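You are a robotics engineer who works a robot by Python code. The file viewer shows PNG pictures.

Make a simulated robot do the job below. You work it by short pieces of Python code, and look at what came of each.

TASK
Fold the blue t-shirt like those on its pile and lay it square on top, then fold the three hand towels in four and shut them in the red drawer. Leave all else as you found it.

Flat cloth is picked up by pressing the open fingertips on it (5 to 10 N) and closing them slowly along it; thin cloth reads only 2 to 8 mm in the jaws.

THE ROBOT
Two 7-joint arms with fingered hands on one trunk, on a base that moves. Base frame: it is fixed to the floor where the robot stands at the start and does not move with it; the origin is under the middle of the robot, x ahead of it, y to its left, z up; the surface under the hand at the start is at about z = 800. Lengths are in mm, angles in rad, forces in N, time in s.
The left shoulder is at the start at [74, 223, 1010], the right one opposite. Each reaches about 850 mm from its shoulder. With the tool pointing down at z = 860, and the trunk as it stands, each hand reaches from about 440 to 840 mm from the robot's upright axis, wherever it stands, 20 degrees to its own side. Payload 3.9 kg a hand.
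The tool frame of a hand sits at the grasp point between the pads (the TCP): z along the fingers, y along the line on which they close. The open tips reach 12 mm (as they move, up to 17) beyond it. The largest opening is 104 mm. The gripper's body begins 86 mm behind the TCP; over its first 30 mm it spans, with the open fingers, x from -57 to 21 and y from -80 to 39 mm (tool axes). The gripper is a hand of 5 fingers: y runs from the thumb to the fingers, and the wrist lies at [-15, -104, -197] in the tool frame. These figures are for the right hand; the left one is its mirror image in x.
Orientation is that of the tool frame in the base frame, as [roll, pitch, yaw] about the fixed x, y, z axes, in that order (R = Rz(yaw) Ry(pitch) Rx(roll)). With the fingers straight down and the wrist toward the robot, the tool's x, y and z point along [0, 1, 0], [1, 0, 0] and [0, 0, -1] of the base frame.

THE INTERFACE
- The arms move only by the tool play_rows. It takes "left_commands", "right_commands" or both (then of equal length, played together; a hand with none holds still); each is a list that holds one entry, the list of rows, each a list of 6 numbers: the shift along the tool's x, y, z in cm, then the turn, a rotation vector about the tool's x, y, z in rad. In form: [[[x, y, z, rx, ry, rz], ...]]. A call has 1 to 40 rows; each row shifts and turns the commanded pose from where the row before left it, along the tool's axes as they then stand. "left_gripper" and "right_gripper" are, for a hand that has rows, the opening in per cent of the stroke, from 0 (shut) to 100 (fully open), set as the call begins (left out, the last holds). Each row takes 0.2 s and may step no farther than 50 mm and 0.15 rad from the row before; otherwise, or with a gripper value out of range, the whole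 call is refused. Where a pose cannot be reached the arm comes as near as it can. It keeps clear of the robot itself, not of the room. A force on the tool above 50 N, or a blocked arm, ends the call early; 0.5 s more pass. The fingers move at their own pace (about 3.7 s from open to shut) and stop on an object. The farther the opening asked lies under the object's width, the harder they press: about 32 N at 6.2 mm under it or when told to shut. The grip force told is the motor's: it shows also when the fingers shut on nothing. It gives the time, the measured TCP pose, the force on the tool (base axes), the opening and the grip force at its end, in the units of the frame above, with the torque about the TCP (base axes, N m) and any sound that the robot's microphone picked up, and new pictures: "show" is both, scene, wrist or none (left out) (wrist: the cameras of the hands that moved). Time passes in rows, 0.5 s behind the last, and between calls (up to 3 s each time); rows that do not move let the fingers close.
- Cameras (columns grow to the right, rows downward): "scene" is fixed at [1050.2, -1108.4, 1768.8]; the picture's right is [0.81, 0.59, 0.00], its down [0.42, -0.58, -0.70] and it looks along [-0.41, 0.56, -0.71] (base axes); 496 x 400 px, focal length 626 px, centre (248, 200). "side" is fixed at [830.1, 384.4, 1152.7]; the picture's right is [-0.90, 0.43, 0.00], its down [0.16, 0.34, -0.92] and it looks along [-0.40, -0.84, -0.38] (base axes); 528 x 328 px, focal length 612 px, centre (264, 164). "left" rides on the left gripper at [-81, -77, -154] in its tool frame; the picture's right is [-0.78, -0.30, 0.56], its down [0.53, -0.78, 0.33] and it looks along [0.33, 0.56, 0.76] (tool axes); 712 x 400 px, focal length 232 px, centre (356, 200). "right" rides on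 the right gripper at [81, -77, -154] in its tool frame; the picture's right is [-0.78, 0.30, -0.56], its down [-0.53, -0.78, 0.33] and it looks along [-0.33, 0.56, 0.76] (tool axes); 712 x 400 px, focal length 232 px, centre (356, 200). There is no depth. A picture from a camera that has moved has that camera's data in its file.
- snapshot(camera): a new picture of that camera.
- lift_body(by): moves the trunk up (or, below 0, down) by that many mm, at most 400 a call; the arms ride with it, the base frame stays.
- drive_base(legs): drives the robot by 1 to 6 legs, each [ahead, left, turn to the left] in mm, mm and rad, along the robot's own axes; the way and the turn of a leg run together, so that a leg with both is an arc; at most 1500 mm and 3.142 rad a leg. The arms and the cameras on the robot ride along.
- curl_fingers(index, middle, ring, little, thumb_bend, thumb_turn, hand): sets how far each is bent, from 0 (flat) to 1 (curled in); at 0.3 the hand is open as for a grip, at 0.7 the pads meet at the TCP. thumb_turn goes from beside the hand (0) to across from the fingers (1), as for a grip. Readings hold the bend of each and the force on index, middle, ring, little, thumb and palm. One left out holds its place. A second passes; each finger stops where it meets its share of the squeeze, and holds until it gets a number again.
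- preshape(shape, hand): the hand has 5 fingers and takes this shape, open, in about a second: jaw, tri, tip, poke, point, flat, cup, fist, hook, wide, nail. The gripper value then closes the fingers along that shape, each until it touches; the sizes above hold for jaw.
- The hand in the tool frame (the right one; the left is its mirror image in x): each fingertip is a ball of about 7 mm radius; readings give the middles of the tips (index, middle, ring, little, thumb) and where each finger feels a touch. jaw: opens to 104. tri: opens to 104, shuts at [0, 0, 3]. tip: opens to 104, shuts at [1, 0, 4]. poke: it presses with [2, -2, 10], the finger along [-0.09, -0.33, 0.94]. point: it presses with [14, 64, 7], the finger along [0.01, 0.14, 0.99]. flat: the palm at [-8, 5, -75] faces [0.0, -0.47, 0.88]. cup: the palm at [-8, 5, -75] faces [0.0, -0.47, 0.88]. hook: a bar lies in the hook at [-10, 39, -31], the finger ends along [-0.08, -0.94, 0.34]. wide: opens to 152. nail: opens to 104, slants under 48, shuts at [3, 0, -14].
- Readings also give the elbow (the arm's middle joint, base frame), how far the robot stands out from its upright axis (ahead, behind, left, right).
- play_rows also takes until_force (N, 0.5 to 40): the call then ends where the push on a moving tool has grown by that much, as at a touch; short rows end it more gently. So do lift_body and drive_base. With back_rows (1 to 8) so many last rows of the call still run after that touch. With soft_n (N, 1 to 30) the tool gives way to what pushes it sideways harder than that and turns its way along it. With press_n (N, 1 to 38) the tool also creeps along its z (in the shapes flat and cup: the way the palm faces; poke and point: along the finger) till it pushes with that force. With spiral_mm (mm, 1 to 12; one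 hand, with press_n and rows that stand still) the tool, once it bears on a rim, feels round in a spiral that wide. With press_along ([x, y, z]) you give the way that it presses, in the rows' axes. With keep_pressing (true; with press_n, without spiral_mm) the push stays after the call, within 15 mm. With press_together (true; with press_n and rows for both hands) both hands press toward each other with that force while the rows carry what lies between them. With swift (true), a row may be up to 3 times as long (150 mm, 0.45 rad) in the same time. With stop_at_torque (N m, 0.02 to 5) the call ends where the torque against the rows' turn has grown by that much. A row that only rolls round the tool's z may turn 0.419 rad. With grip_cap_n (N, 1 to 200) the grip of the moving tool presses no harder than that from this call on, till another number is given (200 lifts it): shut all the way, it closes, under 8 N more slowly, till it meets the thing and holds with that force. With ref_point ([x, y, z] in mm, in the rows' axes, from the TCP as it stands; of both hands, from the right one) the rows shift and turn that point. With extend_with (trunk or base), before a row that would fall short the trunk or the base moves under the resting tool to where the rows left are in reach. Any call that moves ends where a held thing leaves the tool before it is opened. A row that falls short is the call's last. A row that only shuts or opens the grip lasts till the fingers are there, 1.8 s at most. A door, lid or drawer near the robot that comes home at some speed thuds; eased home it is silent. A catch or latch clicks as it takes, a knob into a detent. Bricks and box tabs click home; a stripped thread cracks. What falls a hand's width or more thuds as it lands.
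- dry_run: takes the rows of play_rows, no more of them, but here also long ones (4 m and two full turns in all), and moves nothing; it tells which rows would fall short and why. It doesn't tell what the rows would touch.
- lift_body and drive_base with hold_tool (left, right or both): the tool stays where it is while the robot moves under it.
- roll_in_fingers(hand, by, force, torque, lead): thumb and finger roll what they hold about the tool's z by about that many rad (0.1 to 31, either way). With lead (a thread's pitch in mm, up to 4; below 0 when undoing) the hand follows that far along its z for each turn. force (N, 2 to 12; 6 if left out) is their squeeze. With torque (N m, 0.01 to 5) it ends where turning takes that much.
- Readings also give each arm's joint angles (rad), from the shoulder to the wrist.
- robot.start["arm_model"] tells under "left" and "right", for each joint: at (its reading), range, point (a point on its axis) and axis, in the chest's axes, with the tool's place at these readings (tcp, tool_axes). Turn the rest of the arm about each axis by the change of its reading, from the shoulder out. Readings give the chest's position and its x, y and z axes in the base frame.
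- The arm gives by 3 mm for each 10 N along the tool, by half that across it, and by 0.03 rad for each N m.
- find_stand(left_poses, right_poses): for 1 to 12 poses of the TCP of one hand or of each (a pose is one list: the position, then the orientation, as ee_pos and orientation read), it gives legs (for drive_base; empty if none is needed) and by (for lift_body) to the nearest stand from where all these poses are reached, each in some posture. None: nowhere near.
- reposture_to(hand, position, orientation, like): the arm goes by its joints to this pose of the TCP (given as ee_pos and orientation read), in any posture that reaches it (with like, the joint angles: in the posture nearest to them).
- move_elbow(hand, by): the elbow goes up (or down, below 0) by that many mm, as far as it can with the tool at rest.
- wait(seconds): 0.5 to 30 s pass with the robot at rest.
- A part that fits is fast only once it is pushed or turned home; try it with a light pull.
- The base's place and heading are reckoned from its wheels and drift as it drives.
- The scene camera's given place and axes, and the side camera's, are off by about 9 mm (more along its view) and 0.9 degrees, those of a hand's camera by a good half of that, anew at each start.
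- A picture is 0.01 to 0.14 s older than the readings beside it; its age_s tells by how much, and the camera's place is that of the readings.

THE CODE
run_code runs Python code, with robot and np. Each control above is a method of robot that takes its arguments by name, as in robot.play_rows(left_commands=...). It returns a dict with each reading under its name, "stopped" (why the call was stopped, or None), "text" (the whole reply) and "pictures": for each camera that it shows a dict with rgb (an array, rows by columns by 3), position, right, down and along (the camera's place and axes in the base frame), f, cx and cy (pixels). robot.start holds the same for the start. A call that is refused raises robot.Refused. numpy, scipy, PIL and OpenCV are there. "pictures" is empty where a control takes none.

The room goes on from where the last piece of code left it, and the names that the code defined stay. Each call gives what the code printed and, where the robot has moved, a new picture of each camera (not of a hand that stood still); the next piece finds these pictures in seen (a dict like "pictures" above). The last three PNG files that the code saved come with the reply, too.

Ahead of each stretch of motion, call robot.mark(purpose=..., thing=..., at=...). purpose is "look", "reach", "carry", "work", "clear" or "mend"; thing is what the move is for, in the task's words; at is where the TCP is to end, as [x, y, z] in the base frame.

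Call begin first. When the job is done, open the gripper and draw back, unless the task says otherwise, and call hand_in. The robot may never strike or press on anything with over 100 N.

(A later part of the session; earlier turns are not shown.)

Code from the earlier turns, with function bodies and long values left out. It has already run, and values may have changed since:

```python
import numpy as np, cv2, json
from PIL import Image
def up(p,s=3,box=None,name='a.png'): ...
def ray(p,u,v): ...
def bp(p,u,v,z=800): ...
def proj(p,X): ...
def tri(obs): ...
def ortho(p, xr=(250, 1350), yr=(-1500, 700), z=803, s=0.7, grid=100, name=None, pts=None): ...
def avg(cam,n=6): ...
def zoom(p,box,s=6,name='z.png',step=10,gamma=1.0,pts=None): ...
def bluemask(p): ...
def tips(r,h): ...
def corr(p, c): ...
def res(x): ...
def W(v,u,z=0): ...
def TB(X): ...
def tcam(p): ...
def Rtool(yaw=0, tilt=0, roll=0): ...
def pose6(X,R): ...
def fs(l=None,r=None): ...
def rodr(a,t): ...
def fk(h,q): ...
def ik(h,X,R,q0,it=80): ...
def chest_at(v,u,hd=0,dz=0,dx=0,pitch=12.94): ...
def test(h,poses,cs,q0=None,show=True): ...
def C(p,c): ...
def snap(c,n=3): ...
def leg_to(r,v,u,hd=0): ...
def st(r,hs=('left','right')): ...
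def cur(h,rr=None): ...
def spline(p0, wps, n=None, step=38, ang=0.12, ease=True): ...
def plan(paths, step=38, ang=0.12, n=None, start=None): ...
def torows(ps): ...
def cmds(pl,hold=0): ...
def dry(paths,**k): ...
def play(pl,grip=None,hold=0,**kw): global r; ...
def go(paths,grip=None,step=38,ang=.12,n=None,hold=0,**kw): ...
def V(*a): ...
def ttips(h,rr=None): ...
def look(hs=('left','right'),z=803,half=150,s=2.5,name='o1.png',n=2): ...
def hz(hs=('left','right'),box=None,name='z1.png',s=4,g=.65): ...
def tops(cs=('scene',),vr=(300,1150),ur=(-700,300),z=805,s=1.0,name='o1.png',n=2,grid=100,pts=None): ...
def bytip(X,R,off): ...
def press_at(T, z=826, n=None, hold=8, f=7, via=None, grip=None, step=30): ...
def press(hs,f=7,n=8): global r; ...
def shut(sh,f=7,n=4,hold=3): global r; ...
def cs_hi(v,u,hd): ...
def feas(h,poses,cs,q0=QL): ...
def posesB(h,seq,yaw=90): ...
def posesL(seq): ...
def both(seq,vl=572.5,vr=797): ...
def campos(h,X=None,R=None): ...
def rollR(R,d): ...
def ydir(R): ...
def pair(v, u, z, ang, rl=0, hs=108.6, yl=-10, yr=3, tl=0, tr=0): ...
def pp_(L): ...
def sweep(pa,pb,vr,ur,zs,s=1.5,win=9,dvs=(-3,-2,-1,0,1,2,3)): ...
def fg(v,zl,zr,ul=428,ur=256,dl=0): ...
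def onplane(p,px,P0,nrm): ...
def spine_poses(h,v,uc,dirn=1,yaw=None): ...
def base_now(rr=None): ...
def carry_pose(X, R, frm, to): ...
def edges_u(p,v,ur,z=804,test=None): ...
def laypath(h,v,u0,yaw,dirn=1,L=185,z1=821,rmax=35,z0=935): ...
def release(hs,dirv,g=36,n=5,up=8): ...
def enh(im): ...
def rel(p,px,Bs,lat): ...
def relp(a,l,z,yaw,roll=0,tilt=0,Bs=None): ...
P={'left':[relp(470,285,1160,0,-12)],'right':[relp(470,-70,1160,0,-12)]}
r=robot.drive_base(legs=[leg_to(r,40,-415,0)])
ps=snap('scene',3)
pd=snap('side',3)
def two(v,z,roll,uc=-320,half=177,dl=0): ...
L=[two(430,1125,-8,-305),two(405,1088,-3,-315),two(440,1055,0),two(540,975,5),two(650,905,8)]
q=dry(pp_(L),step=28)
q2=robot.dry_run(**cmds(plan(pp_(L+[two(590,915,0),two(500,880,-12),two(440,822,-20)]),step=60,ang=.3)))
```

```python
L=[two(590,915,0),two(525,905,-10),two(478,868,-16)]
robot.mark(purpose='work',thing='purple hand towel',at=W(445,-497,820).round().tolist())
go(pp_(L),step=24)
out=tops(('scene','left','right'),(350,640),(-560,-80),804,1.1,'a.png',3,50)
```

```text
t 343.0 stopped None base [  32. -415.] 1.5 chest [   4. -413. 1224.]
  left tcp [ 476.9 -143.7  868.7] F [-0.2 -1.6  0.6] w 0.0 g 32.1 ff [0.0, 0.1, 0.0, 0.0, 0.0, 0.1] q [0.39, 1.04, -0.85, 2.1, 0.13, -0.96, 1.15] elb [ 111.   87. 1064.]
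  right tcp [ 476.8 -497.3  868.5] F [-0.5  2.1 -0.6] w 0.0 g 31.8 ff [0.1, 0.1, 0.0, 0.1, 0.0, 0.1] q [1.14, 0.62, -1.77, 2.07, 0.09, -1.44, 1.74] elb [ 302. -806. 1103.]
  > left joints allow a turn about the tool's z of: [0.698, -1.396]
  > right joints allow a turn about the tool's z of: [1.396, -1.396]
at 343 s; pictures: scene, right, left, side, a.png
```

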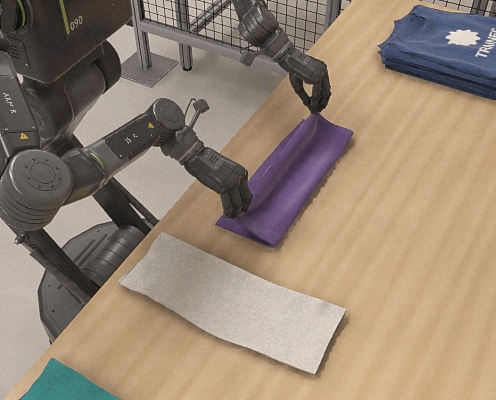

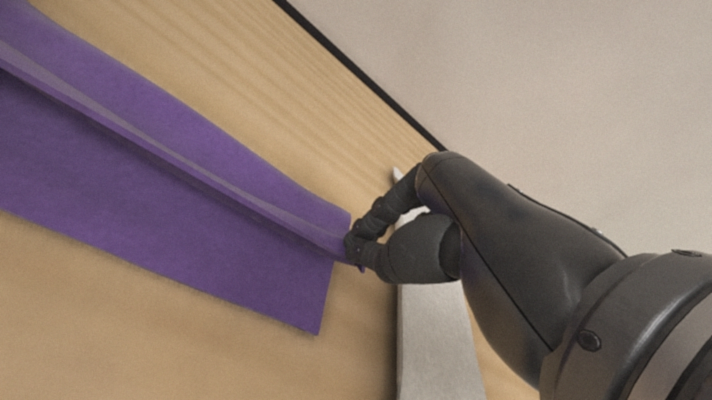

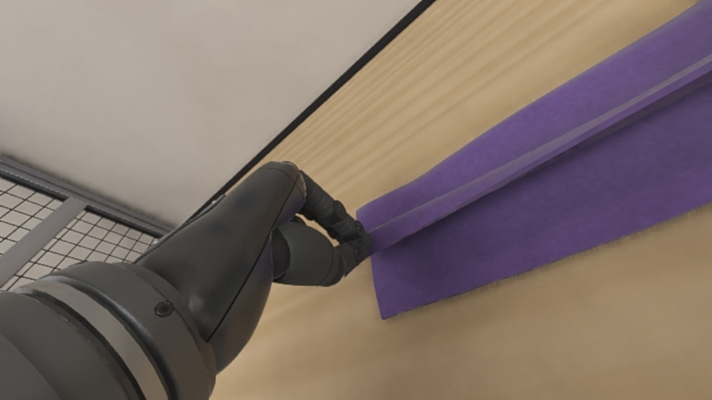

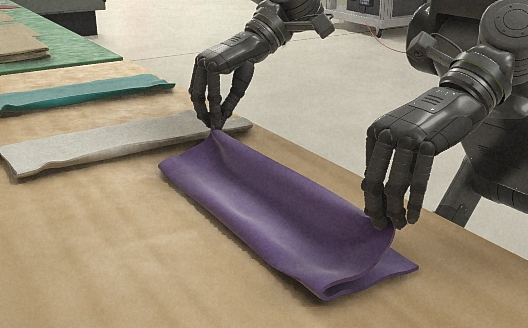

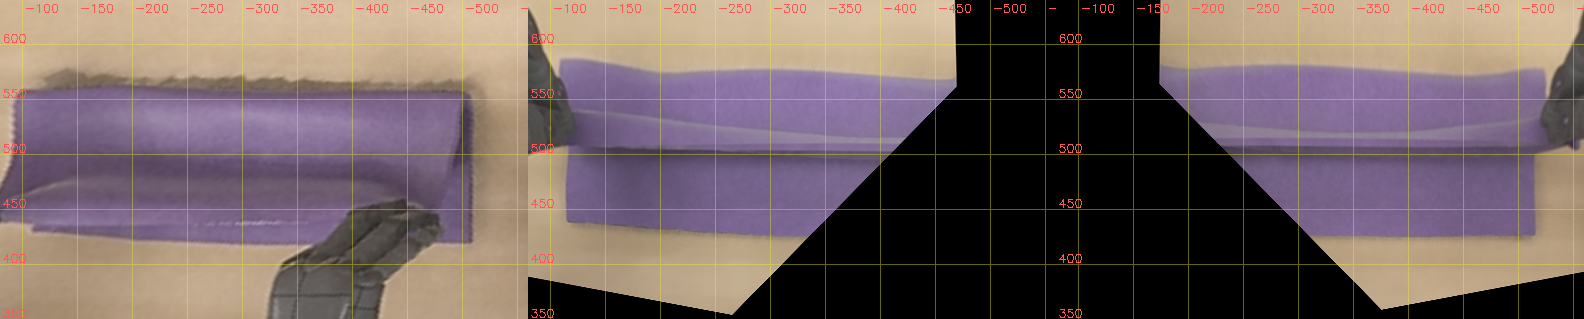

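```python
go(pp_([two(459,845,-6,-317,176,5),two(462,822,0,-317,176,5)]),n=6)
press(['left','right'],4,4);print(ttips('left').round(),ttips('right').round())
r=robot.play_rows(left_commands=[[[0,-.14,0,0,0,0]]*6+[[0.]*6]],right_commands=[[[0,-.14,0,0,0,0]]*6+[[0.]*6]],left_gripper=25,right_gripper=23,press_n=4);st(r)
print(ttips('left').round(),ttips('right').round())
pd=snap('side',3);zoom(pd,(130,100,450,320),3.6,'b.png',20,.6)
```

```text
t 344.6 stopped None base [  32. -415.] 1.6 chest [   4. -414. 1224.]
  left tcp [ 468.  -141.1  824.3] F [-0.7 -0.6  5.7] w 0.0 g 31.6 ff [0.0, 0.0, 0.0, 0.0, 0.0, 0.1] q [0.53, 0.98, -0.94, 1.95, 0.45, -1.06, 0.96] elb [ 141.   75. 1060.]
  right tcp [ 457.7 -492.7  823. ] F [0.4 2.  2.2] w 0.0 g 32.3 ff [0.0, 0.0, 0.0, 0.0, 0.1, 0.0] q [1.14, 0.59, -1.74, 1.95, 0.4, -1.33, 1.64] elb [ 307. -797. 1100.]
  > left joints allow a turn about the tool's z of: [3.665, -1.222]
  > right joints allow a turn about the tool's z of: [1.745, -1.047]
t 345.7 stopped None base [  32. -415.] 1.5 chest [   5. -413. 1224.]
  left tcp [ 467.8 -140.8  825. ] F [-0.7 -1.2  4.2] w 0.0 g 31.8 ff [0.1, 0.0, 0.0, 0.0, 0.1, 0.1] q [0.53, 0.98, -0.94, 1.96, 0.45, -1.06, 0.96] elb [ 141.   75. 1060.]
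  right tcp [ 457.4 -493.1  821.8] F [0.4 2.8 3.5] w 0.0 g 31.9 ff [0.0, 0.1, 0.0, 0.0, 0.0, 0.0] q [1.13, 0.59, -1.74, 1.95, 0.39, -1.33, 1.64] elb [ 307. -797. 1099.]
  > left joints allow a turn about the tool's z of: [3.665, -1.222]
  > right joints allow a turn about the tool's z of: [1.745, -1.047]
[[ 468. -147.  823.]
 [ 476. -130.  818.]
 [ 468. -114.  826.]
 [ 470.  -99.  837.]
 [ 465. -140.  823.]] [[ 458. -487.  818.]
 [ 462. -500.  817.]
 [ 458. -521.  822.]
 [ 458. -535.  834.]
 [ 452. -492.  819.]]
t 347.6 stopped None base [  32. -415.] 1.5 chest [   4. -414. 1224.]
  left tcp [ 458.9 -142.1  821.7] F [ 0.4 -1.4  2.8] w 26.9 g 0.0 ff [0.0, 0.0, 0.0, 0.1, 0.0, 0.0] q [0.51, 1.0, -0.94, 1.98, 0.44, -1.05, 0.97] elb [ 135.   78. 1061.]
  right tcp [ 450.2 -493.5  820.3] F [0.6 1.2 3.7] w 24.2 g 0.0 ff [0.1, 0.1, 0.0, 0.0, 0.0, 0.0] q [1.12, 0.6, -1.74, 1.97, 0.37, -1.34, 1.65] elb [ 304. -798. 1096.]
  > left joints allow a turn about the tool's z of: [3.665, -1.222]
  > right joints allow a turn about the tool's z of: [1.745, -1.222]
[[ 479. -148.  817.]
 [ 480. -131.  816.]
 [ 478. -114.  823.]
 [ 482.  -99.  834.]
 [ 438. -141.  818.]] [[ 471. -487.  816.]
 [ 469. -503.  817.]
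 [ 470. -521.  820.]
 [ 471. -537.  832.]
 [ 430. -493.  817.]]
at 348 s; pictures: scene, right, left, side, b.png
```

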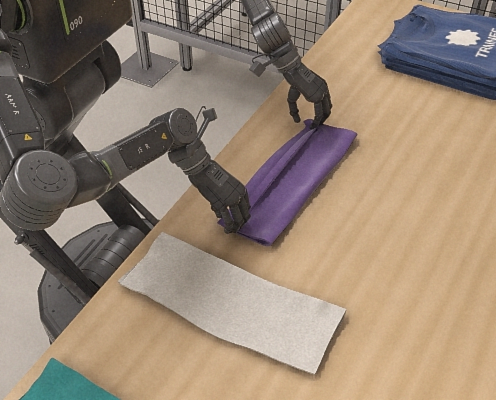

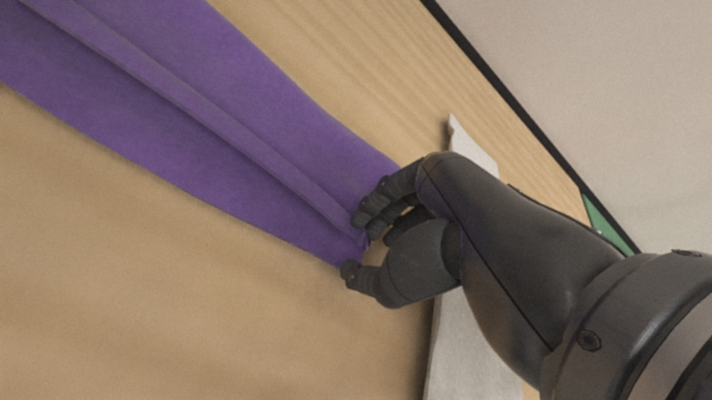

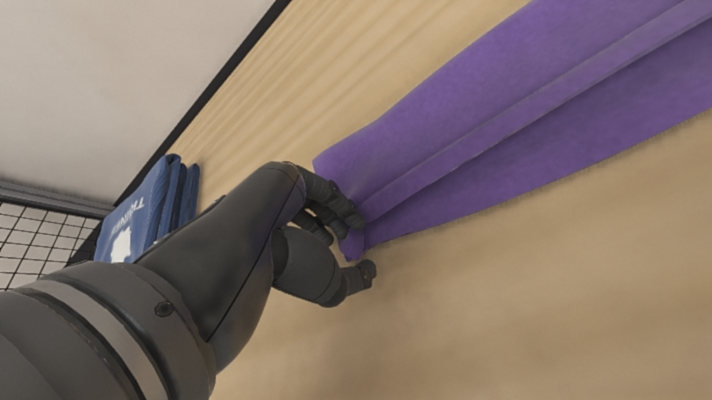

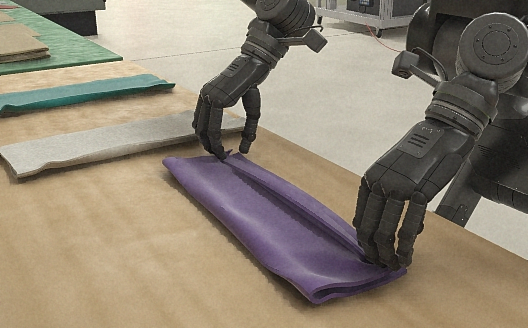

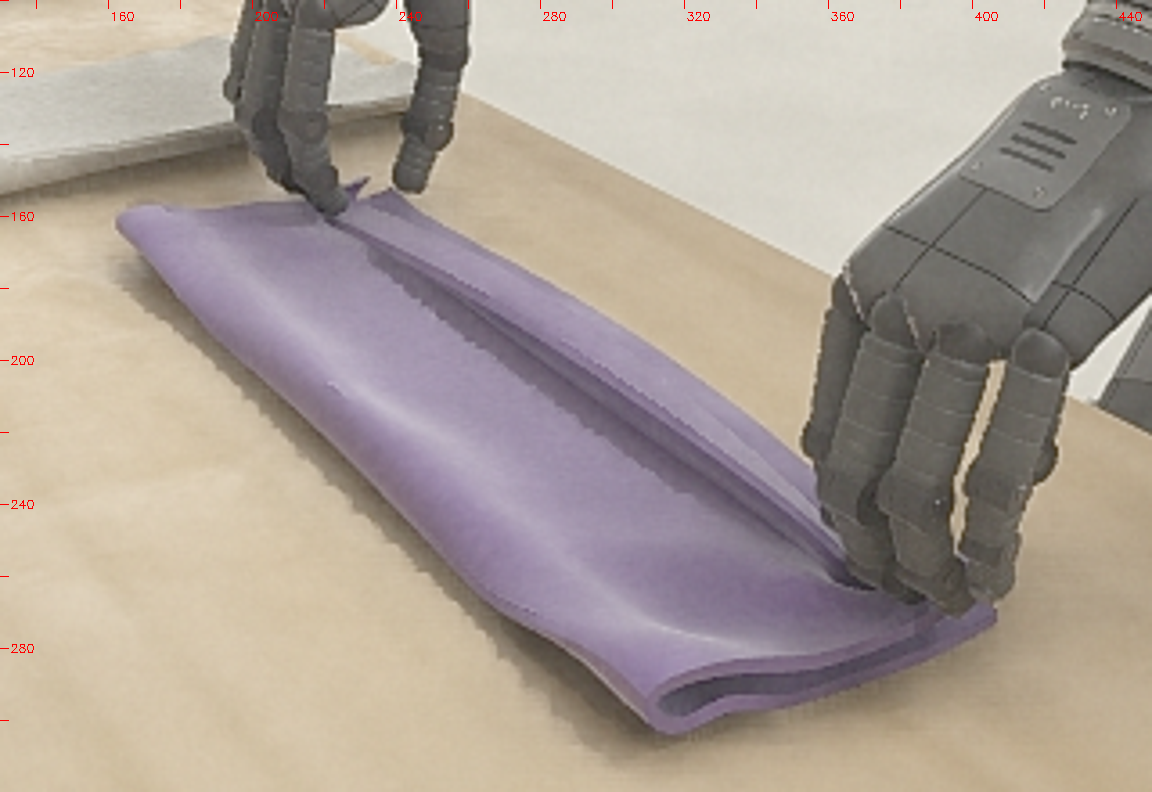

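```python
pl_=snap('left',8);pr_=snap('right',8);pd=snap('side',8);ps=snap('scene',8)
Image.fromarray(np.hstack([enh(zoom(pl_,(300,140,460,290),4.5,None,20,.6)),enh(zoom(pr_,(250,150,410,300),4.5,None,20,.6))])).save('a.png')
Image.fromarray(np.hstack([enh(zoom(pd,(200,125,300,205),7,None,20,.6)),enh(zoom(pd,(330,230,430,310),7,None,20,.6))])).save('b.png')
Image.fromarray(enh(zoom(ps,(200,100,370,260),6,None,20,.6))).save('c.png')
```

```text
at 348 s; pictures: a.png, b.png, c.png
```

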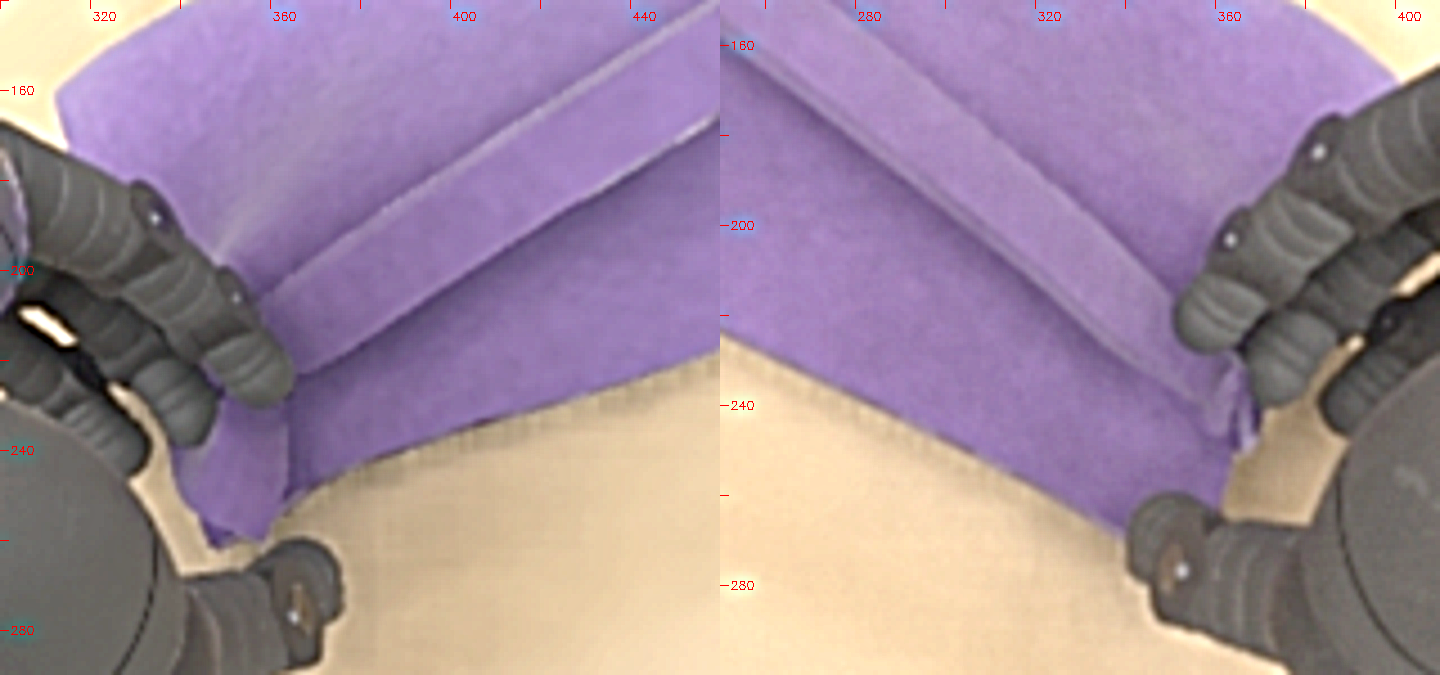

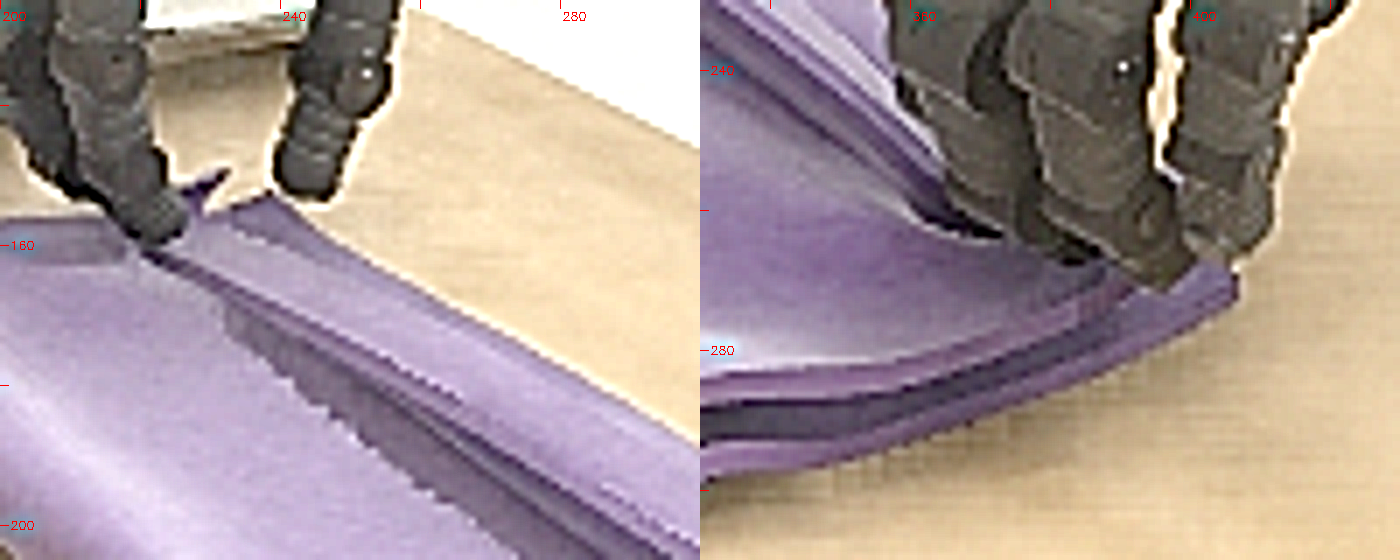

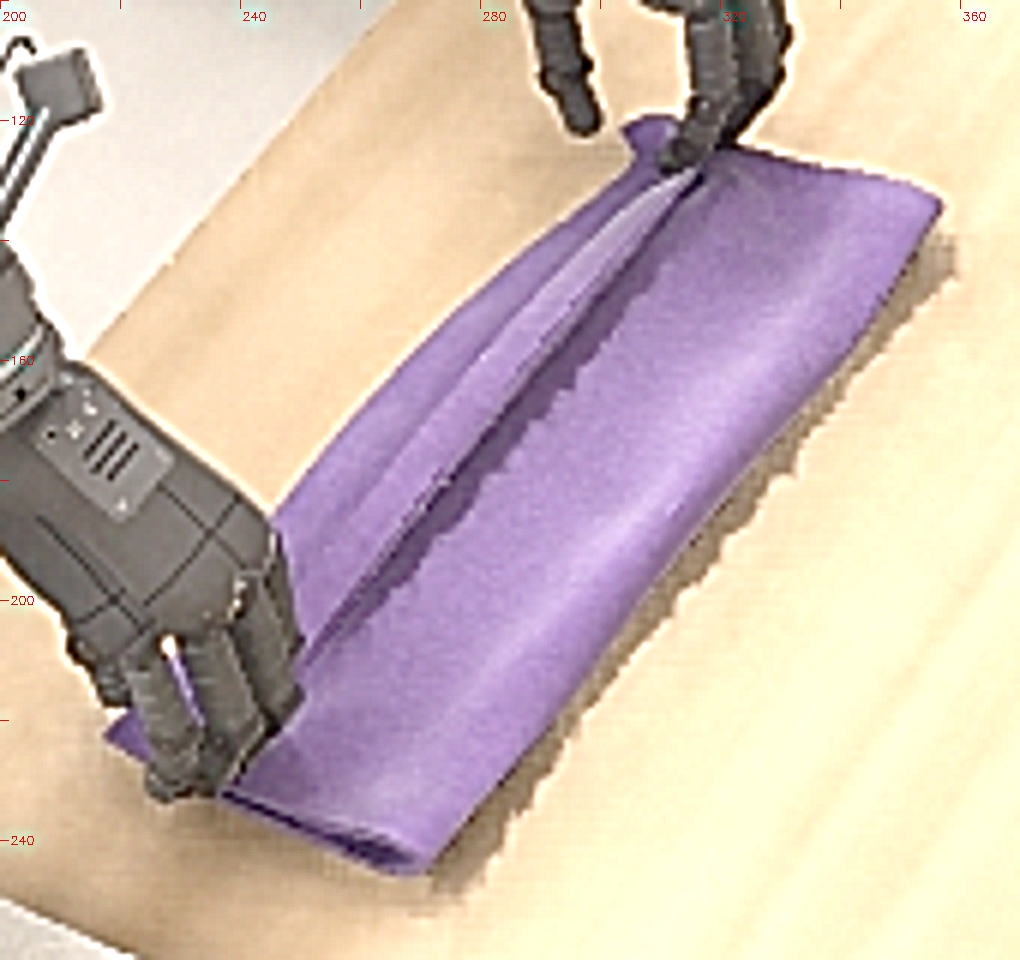

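```python
print([bp(ps,*px,826).round() for px in [(305,143),(285,165),(262,195)]],[bp(pl_,*px,826).round() for px in [(400,178),(450,143)]],[bp(pr_,*px,826).round() for px in [(320,188),(280,156)]])
Rs_=Rtool(0,0,22);oLs=(3,31,4);oRs=(-3,31,4)
def strk(v,z,ul=-205,ur=-425,dl=4): return {'left':bytip((v+dl,ul,z),Rs_,oLs),'right':bytip((v-dl,ur,z),Rs_,oRs)}
XL,RL_=cur('left');XR,RR_=cur('right')
L=[{'left':(XL+V(3,0,24),RL_),'right':(XR+V(3,0,24),RR_)},strk(505,848,-185,-445),strk(510,826),strk(503,816.5)]
robot.mark(purpose='work',thing='purple hand towel',at=W(415,-425,832).round().tolist())
q=dry(pp_(L+[strk(440,816.5)]),step=22)
if 'every row' in q['text']:
    go(pp_(L),grip=45,step=22)
    print(ttips('left').round(),ttips('right').round())
    pd=snap('side',4);zoom(pd,(130,100,450,320),3.6,'b.png',20,.6)
```

```text
[array([ 482., -212.,  826.]), array([ 475., -300.,  826.]), array([ 474., -407.,  826.])] [array([ 484., -199.,  826.]), array([ 485., -243.,  826.])] [array([ 473., -445.,  826.]), array([ 478., -408.,  826.])]
11 rows: every row is in reach
left fingertips at the last pose, as now bent (base frame): [[457.0, -157.0, 820.0], [455.0, -140.0, 820.0], [454.0, -123.0, 823.0], [460.0, -107.0, 833.0], [419.0, -156.0, 836.0]]
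right fingertips at the last pose, as now bent (base frame): [[474.0, -359.0, 818.0], [473.0, -375.0, 820.0], [479.0, -392.0, 823.0], [486.0, -406.0, 833.0], [438.0, -369.0, 835.0]]
t 349.8 stopped None base [  32. -415.] 1.5 chest [   5. -414. 1225.]
  left tcp [ 482.9 -207.8  834.5] F [1.7 1.8 6.3] w 47.8 g 0.0 ff [0.1, 0.1, 0.1, 0.0, 0.1, 0.0] q [0.79, 0.68, -0.99, 1.68, 0.8, -1.46, 0.78] elb [ 230.    6. 1045.]
  right tcp [ 470.5 -421.4  830.6] F [-0.2  0.7  0.5] w 46.7 g 0.1 ff [0.0, 0.0, 0.0, 0.0, 0.0, 0.0] q [1.21, 0.33, -1.61, 1.55, 0.97, -1.34, 1.33] elb [ 345. -717. 1109.]
  > left joints allow a turn about the tool's z of: [2.094, -2.269]
  > right joints allow a turn about the tool's z of: [1.745, -2.094]
[[ 509. -214.  821.]
 [ 509. -197.  821.]
 [ 511. -180.  823.]
 [ 519. -165.  834.]
 [ 452. -207.  844.]] [[ 498. -415.  815.]
 [ 496. -433.  815.]
 [ 499. -450.  818.]
 [ 505. -465.  829.]
 [ 441. -422.  840.]]
at 350 s; pictures: scene, right, left, side, b.png
```

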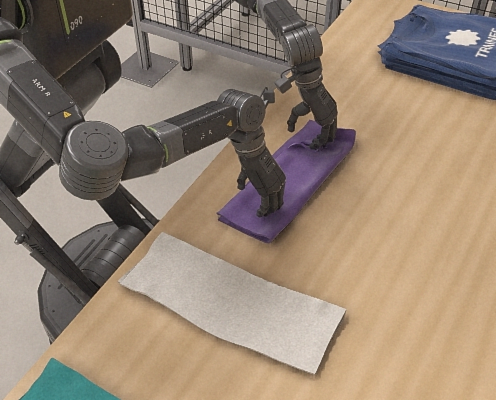

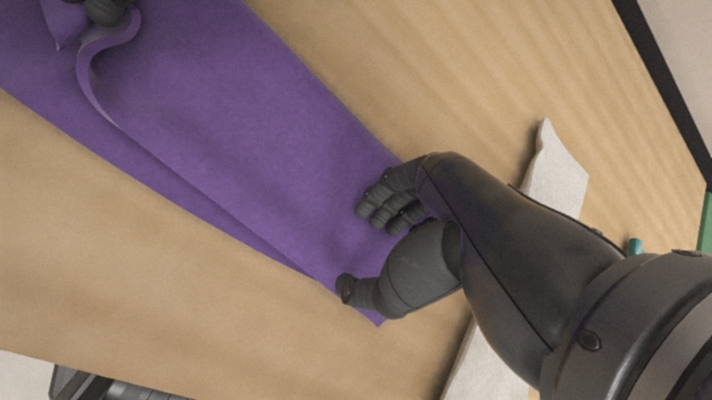

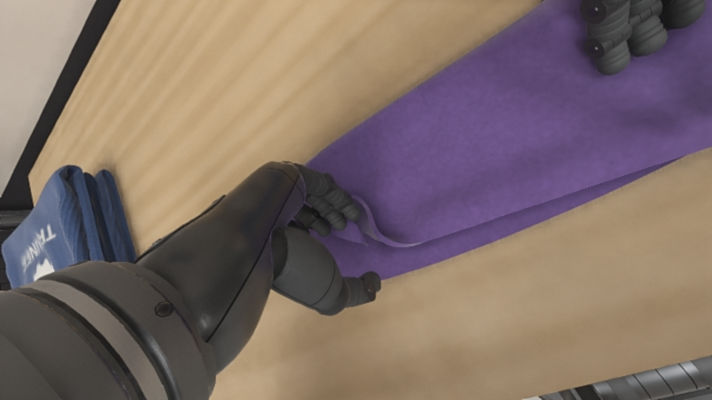

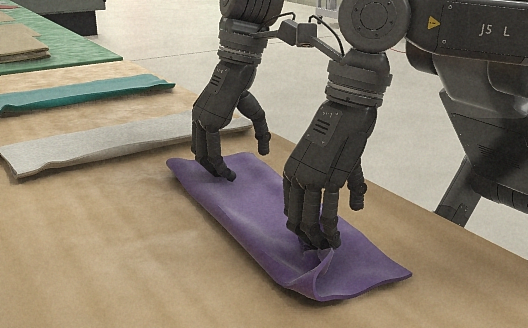

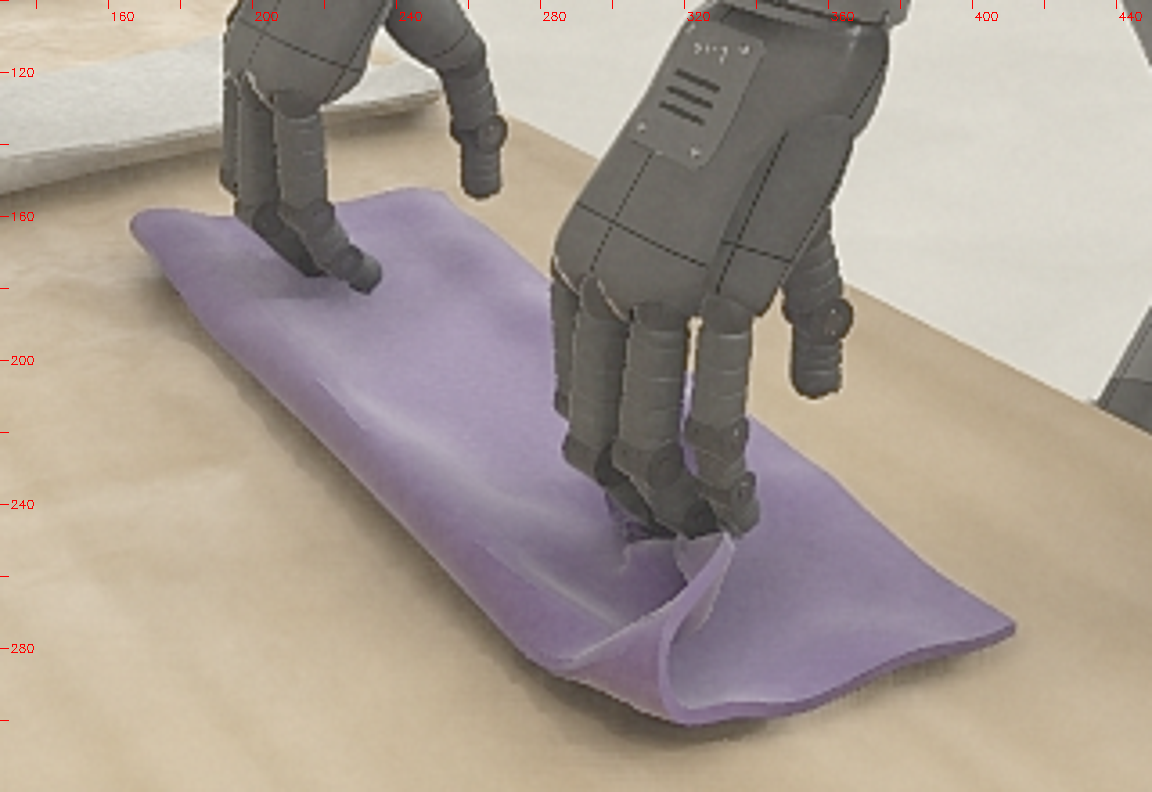

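```python
pl_=snap('left',8);pr_=snap('right',8);pd=snap('side',8);ps=snap('scene',8)
Image.fromarray(np.hstack([enh(zoom(pl_,(280,150,440,300),4.5,None,20,.6)),enh(zoom(pr_,(10,0,170,150),4.5,None,20,.6))])).save('a.png')
Image.fromarray(np.hstack([enh(zoom(pd,(270,215,370,310),7,None,20,.6)),enh(zoom(ps,(275,95,370,190),7,None,20,.6))])).save('b.png')
```

```text
at 350 s; pictures: a.png, b.png
```

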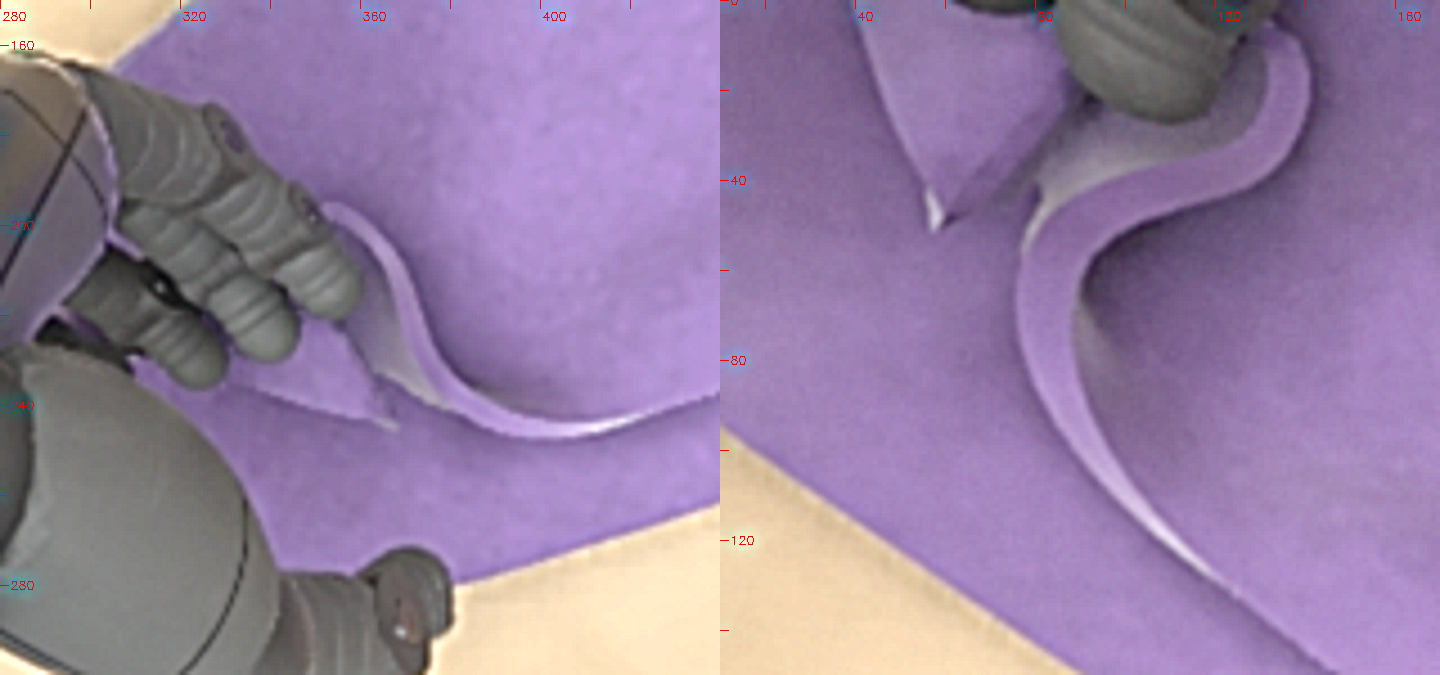

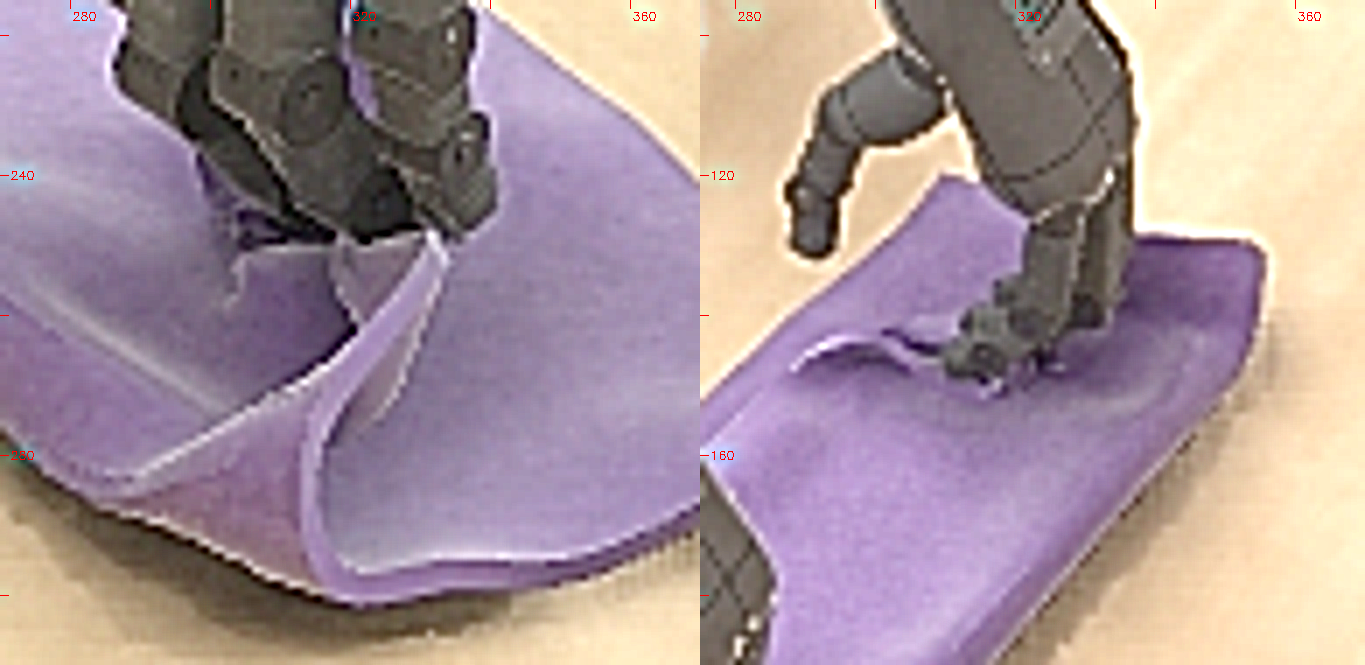

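```python
robot.mark(purpose='mend',thing='purple hand towel',at=W(415,-141,838).round().tolist())
go({'left':[bytip((500,-195,840),Rs_,oLs),bytip((468,-158,842),Rs_,oLs),bytip((446,-139,824),Rs_,oLs)]},step=18)
print(ttips('left').round())
pl_=snap('left',5);pr_=snap('right',5);pd=snap('side',5);ps=snap('scene',5)
Image.fromarray(np.hstack([enh(zoom(pl_,(280,130,460,300),4,None,20,.6)),enh(zoom(pd,(290,180,460,320),4.86,None,20,.6))[:680]])).save('a.png')
```

```text
t 351.7 stopped None base [  32. -415.] 1.5 chest [   5. -413. 1225.]
  left tcp [ 415.8 -140.9  836.4] F [-0.1  0.7 -1. ] w 47.8 g 0.1 ff [0.0, 0.1, 0.1, 0.0, 0.0, 0.0] q [0.66, 0.96, -0.94, 1.91, 0.88, -1.38, 0.79] elb [ 165.   71. 1072.]
  > left joints allow a turn about the tool's z of: [3.316, -2.443]
[[ 442. -147.  822.]
 [ 442. -129.  821.]
 [ 444. -113.  825.]
 [ 452.  -98.  835.]
 [ 385. -141.  846.]]
at 352 s; pictures: scene, left, side, a.png
```

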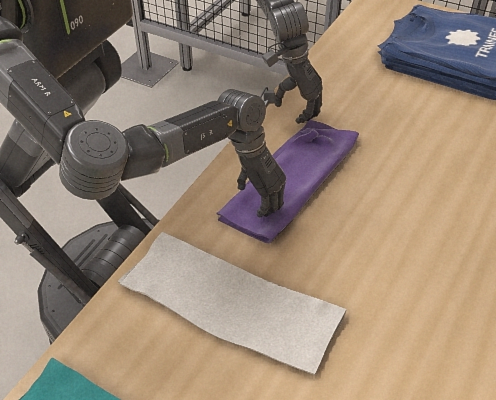

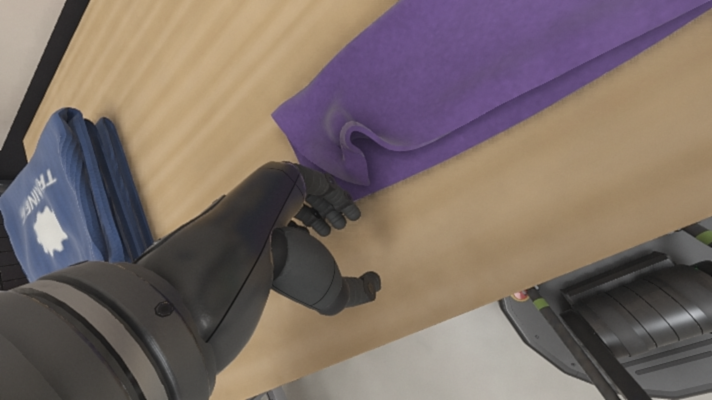

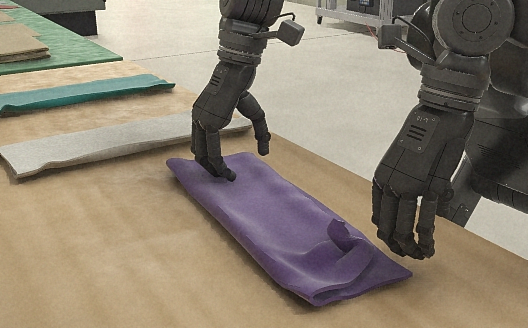

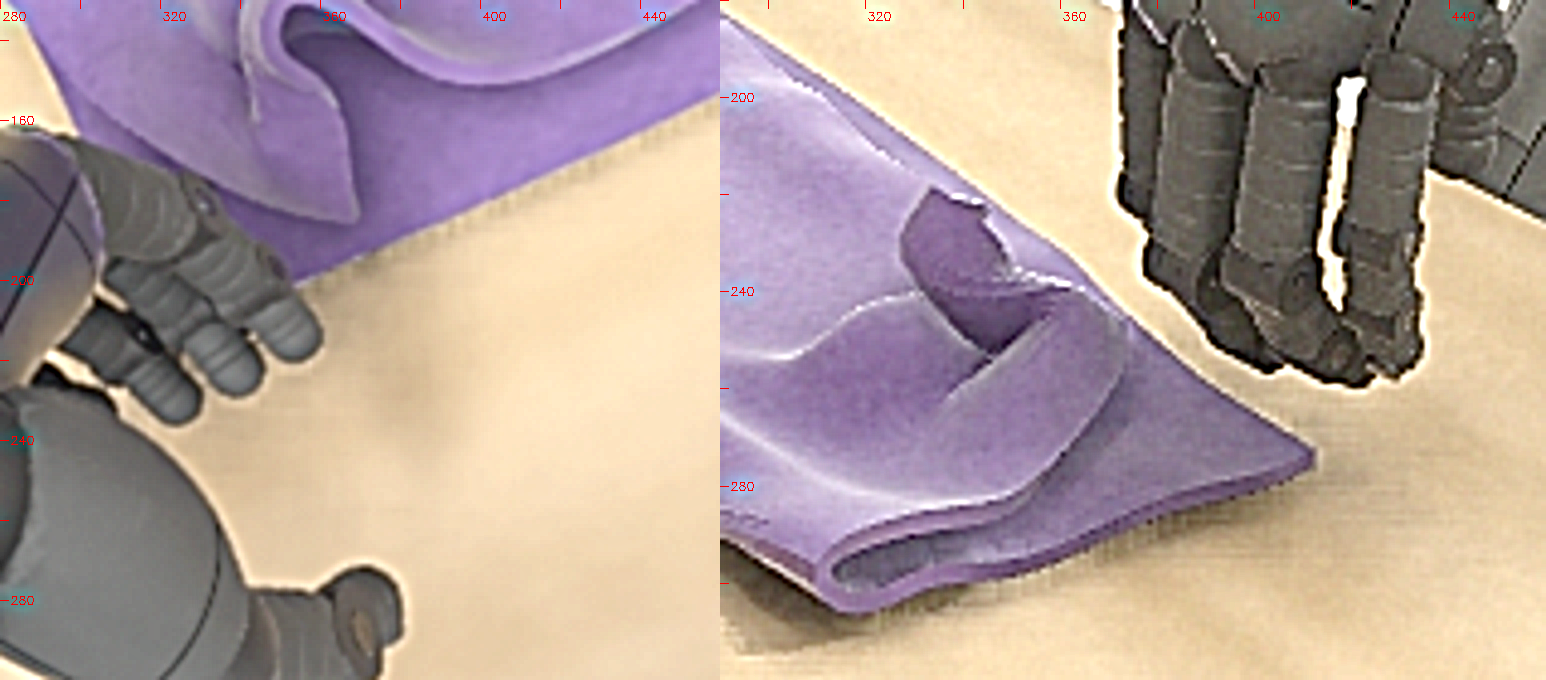

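```python
print(tri([(pl_,369,185.5),(pd,353,236)]),tri([(pl_,356,124),(pd,334,219)]))
ims=[enh(ortho(pl_,(400,600),(-290,-90),z,3.6,20)) for z in (805,822)]
Image.fromarray(np.hstack(ims)).save('a.png')
pr_=snap('right',5)
ims=[enh(ortho(p,(390,600),(-560,-90),807,2.6,50)) for p in (pr_,ps)]
Image.fromarray(np.vstack(ims)).save('b.png')
```

```text
(array([ 458.84637728, -173.5375183 ,  818.13749332]), [array([ 1.2, -7.5]), array([6.1, 0.6])]) (array([ 490.42415495, -189.3353637 ,  844.10534321]), [array([-1. ,  7.5]), array([-5.1, -1.6])])
at 352 s; pictures: a.png, b.png
```

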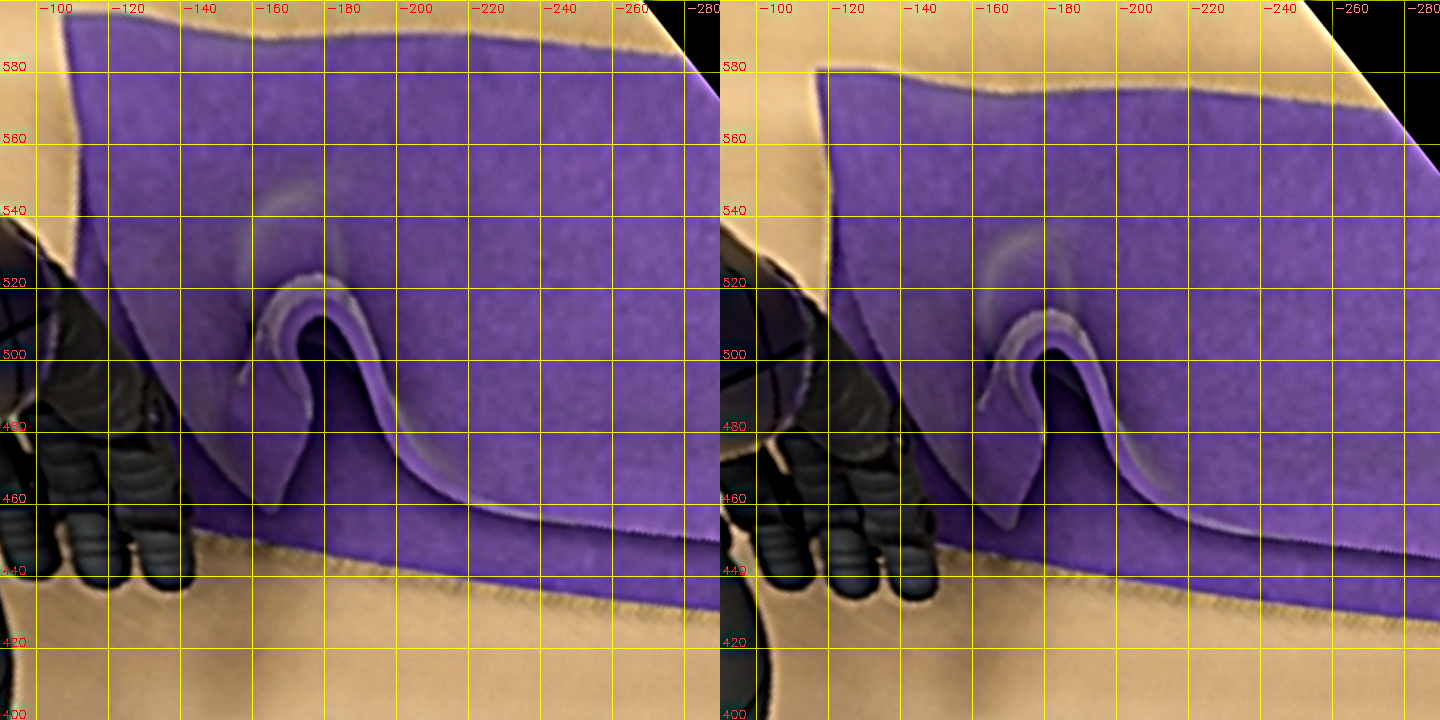

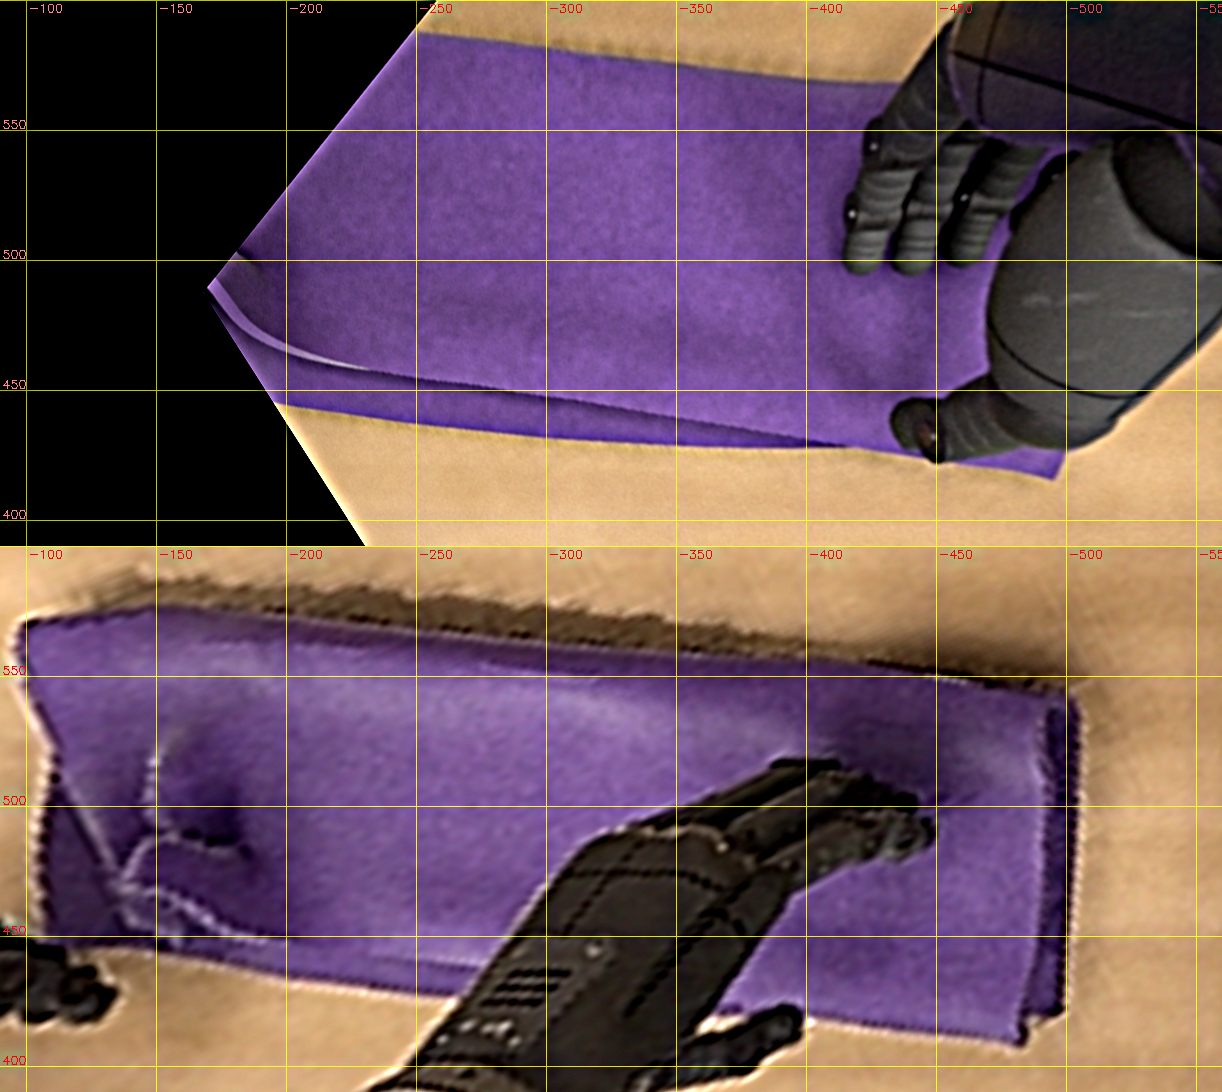

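```python
robot.mark(purpose='mend',thing='purple hand towel',at=W(450,-105,822).round().tolist())
oI=(-6,31,4);Ra=Rtool(-22,0,12);Rb=Rtool(-45,0,12)
XR,RR_=cur('right')
go({'left':[bytip((455,-152,842),Rtool(-10,0,17),oI),bytip((473,-163,838),Ra,oI),bytip((474,-163,814),Ra,oI)],'right':[(XR,RR_),(XR,RR_),(XR+V(0,0,-2),RR_)]},step=16)
press(['left','right'],3,4);print(ttips('left').round())
pl_=snap('left',3);a=enh(zoom(pl_,(280,130,460,300),4,None,20,.6))
zl=ttips('left')[0,2];XR,RR_=cur('right')
go({'left':[bytip((468,-142,zl),Rtool(-34,0,12),oI),bytip((469,-120,zl),Rb,oI)],'right':[(XR,RR_),(XR,RR_)]},n=8,press_n=3)
print(ttips('left').round())
pl_=snap('left',3);pd=snap('side',3)
Image.fromarray(np.hstack([a,enh(zoom(pl_,(280,130,460,300),4,None,20,.6))])).save('a.png');zoom(pd,(130,100,450,320),3.6,'b.png',20,.6)
```

```text
t 353.3 stopped None base [  32. -415.] 1.5 chest [   5. -413. 1225.]
  left tcp [ 449.1 -146.6  824.3] F [-0.3  0.9  1. ] w 47.8 g 0.1 ff [0.1, 0.0, 0.0, 0.0, 0.0, 0.0] q [0.64, 0.97, -0.96, 1.85, 0.9, -1.09, 0.38] elb [ 159.   74. 1072.]
  right tcp [ 471.5 -421.   828.5] F [ 0.1 -0.3  2.7] w 46.2 g 0.0 ff [0.0, 0.0, 0.0, 0.1, 0.0, 0.1] q [1.2, 0.32, -1.61, 1.54, 0.96, -1.34, 1.33] elb [ 345. -716. 1108.]
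  > left joints allow a turn about the tool's z of: [3.142, -1.396]
  > right joints allow a turn about the tool's z of: [1.745, -2.094]
t 354.6 stopped None base [  32. -415.] 1.5 chest [   5. -413. 1225.]
  left tcp [ 449.2 -146.4  823.7] F [-0.5  1.2  2.4] w 46.9 g 0.1 ff [0.1, 0.1, 0.1, 0.0, 0.0, 0.0] q [0.64, 0.97, -0.96, 1.85, 0.89, -1.09, 0.38] elb [ 158.   74. 1072.]
  right tcp [ 471.  -420.8  828.4] F [ 0.1 -0.   4.2] w 46.5 g 0.2 ff [0.0, 0.0, 0.0, 0.0, 0.0, 0.1] q [1.2, 0.33, -1.61, 1.55, 0.96, -1.34, 1.33] elb [ 345. -716. 1108.]
  > left joints allow a turn about the tool's z of: [3.142, -1.396]
  > right joints allow a turn about the tool's z of: [1.745, -2.094]
[[ 474. -163.  814.]
 [ 479. -147.  813.]
 [ 488. -132.  817.]
 [ 498. -120.  829.]
 [ 420. -134.  828.]]
t 356.7 stopped None base [  32. -415.] 1.6 chest [   5. -413. 1225.]
  left tcp [451.5 -94.9 823.6] F [-0.7  0.1  0.5] w 47.1 g 0.1 ff [0.0, 0.0, 0.1, 0.0, 0.1, 0.0] q [0.68, 1.05, -0.96, 1.69, 1.27, -1.0, -0.31] elb [ 151.   89. 1094.]
  right tcp [ 471.4 -420.9  828.3] F [-1.1  0.5  3.3] w 46.7 g 0.1 ff [0.1, 0.1, 0.0, 0.1, 0.0, 0.1] q [1.2, 0.33, -1.61, 1.54, 0.96, -1.34, 1.33] elb [ 345. -716. 1108.]
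  > left joints allow a turn about the tool's z of: [2.793, -1.92]
  > right joints allow a turn about the tool's z of: [1.745, -2.094]
[[ 468. -119.  814.]
 [ 479. -108.  814.]
 [ 492.  -96.  817.]
 [ 507.  -90.  829.]
 [ 429.  -72.  828.]]
at 357 s; pictures: scene, left, side, a.png, b.png
```

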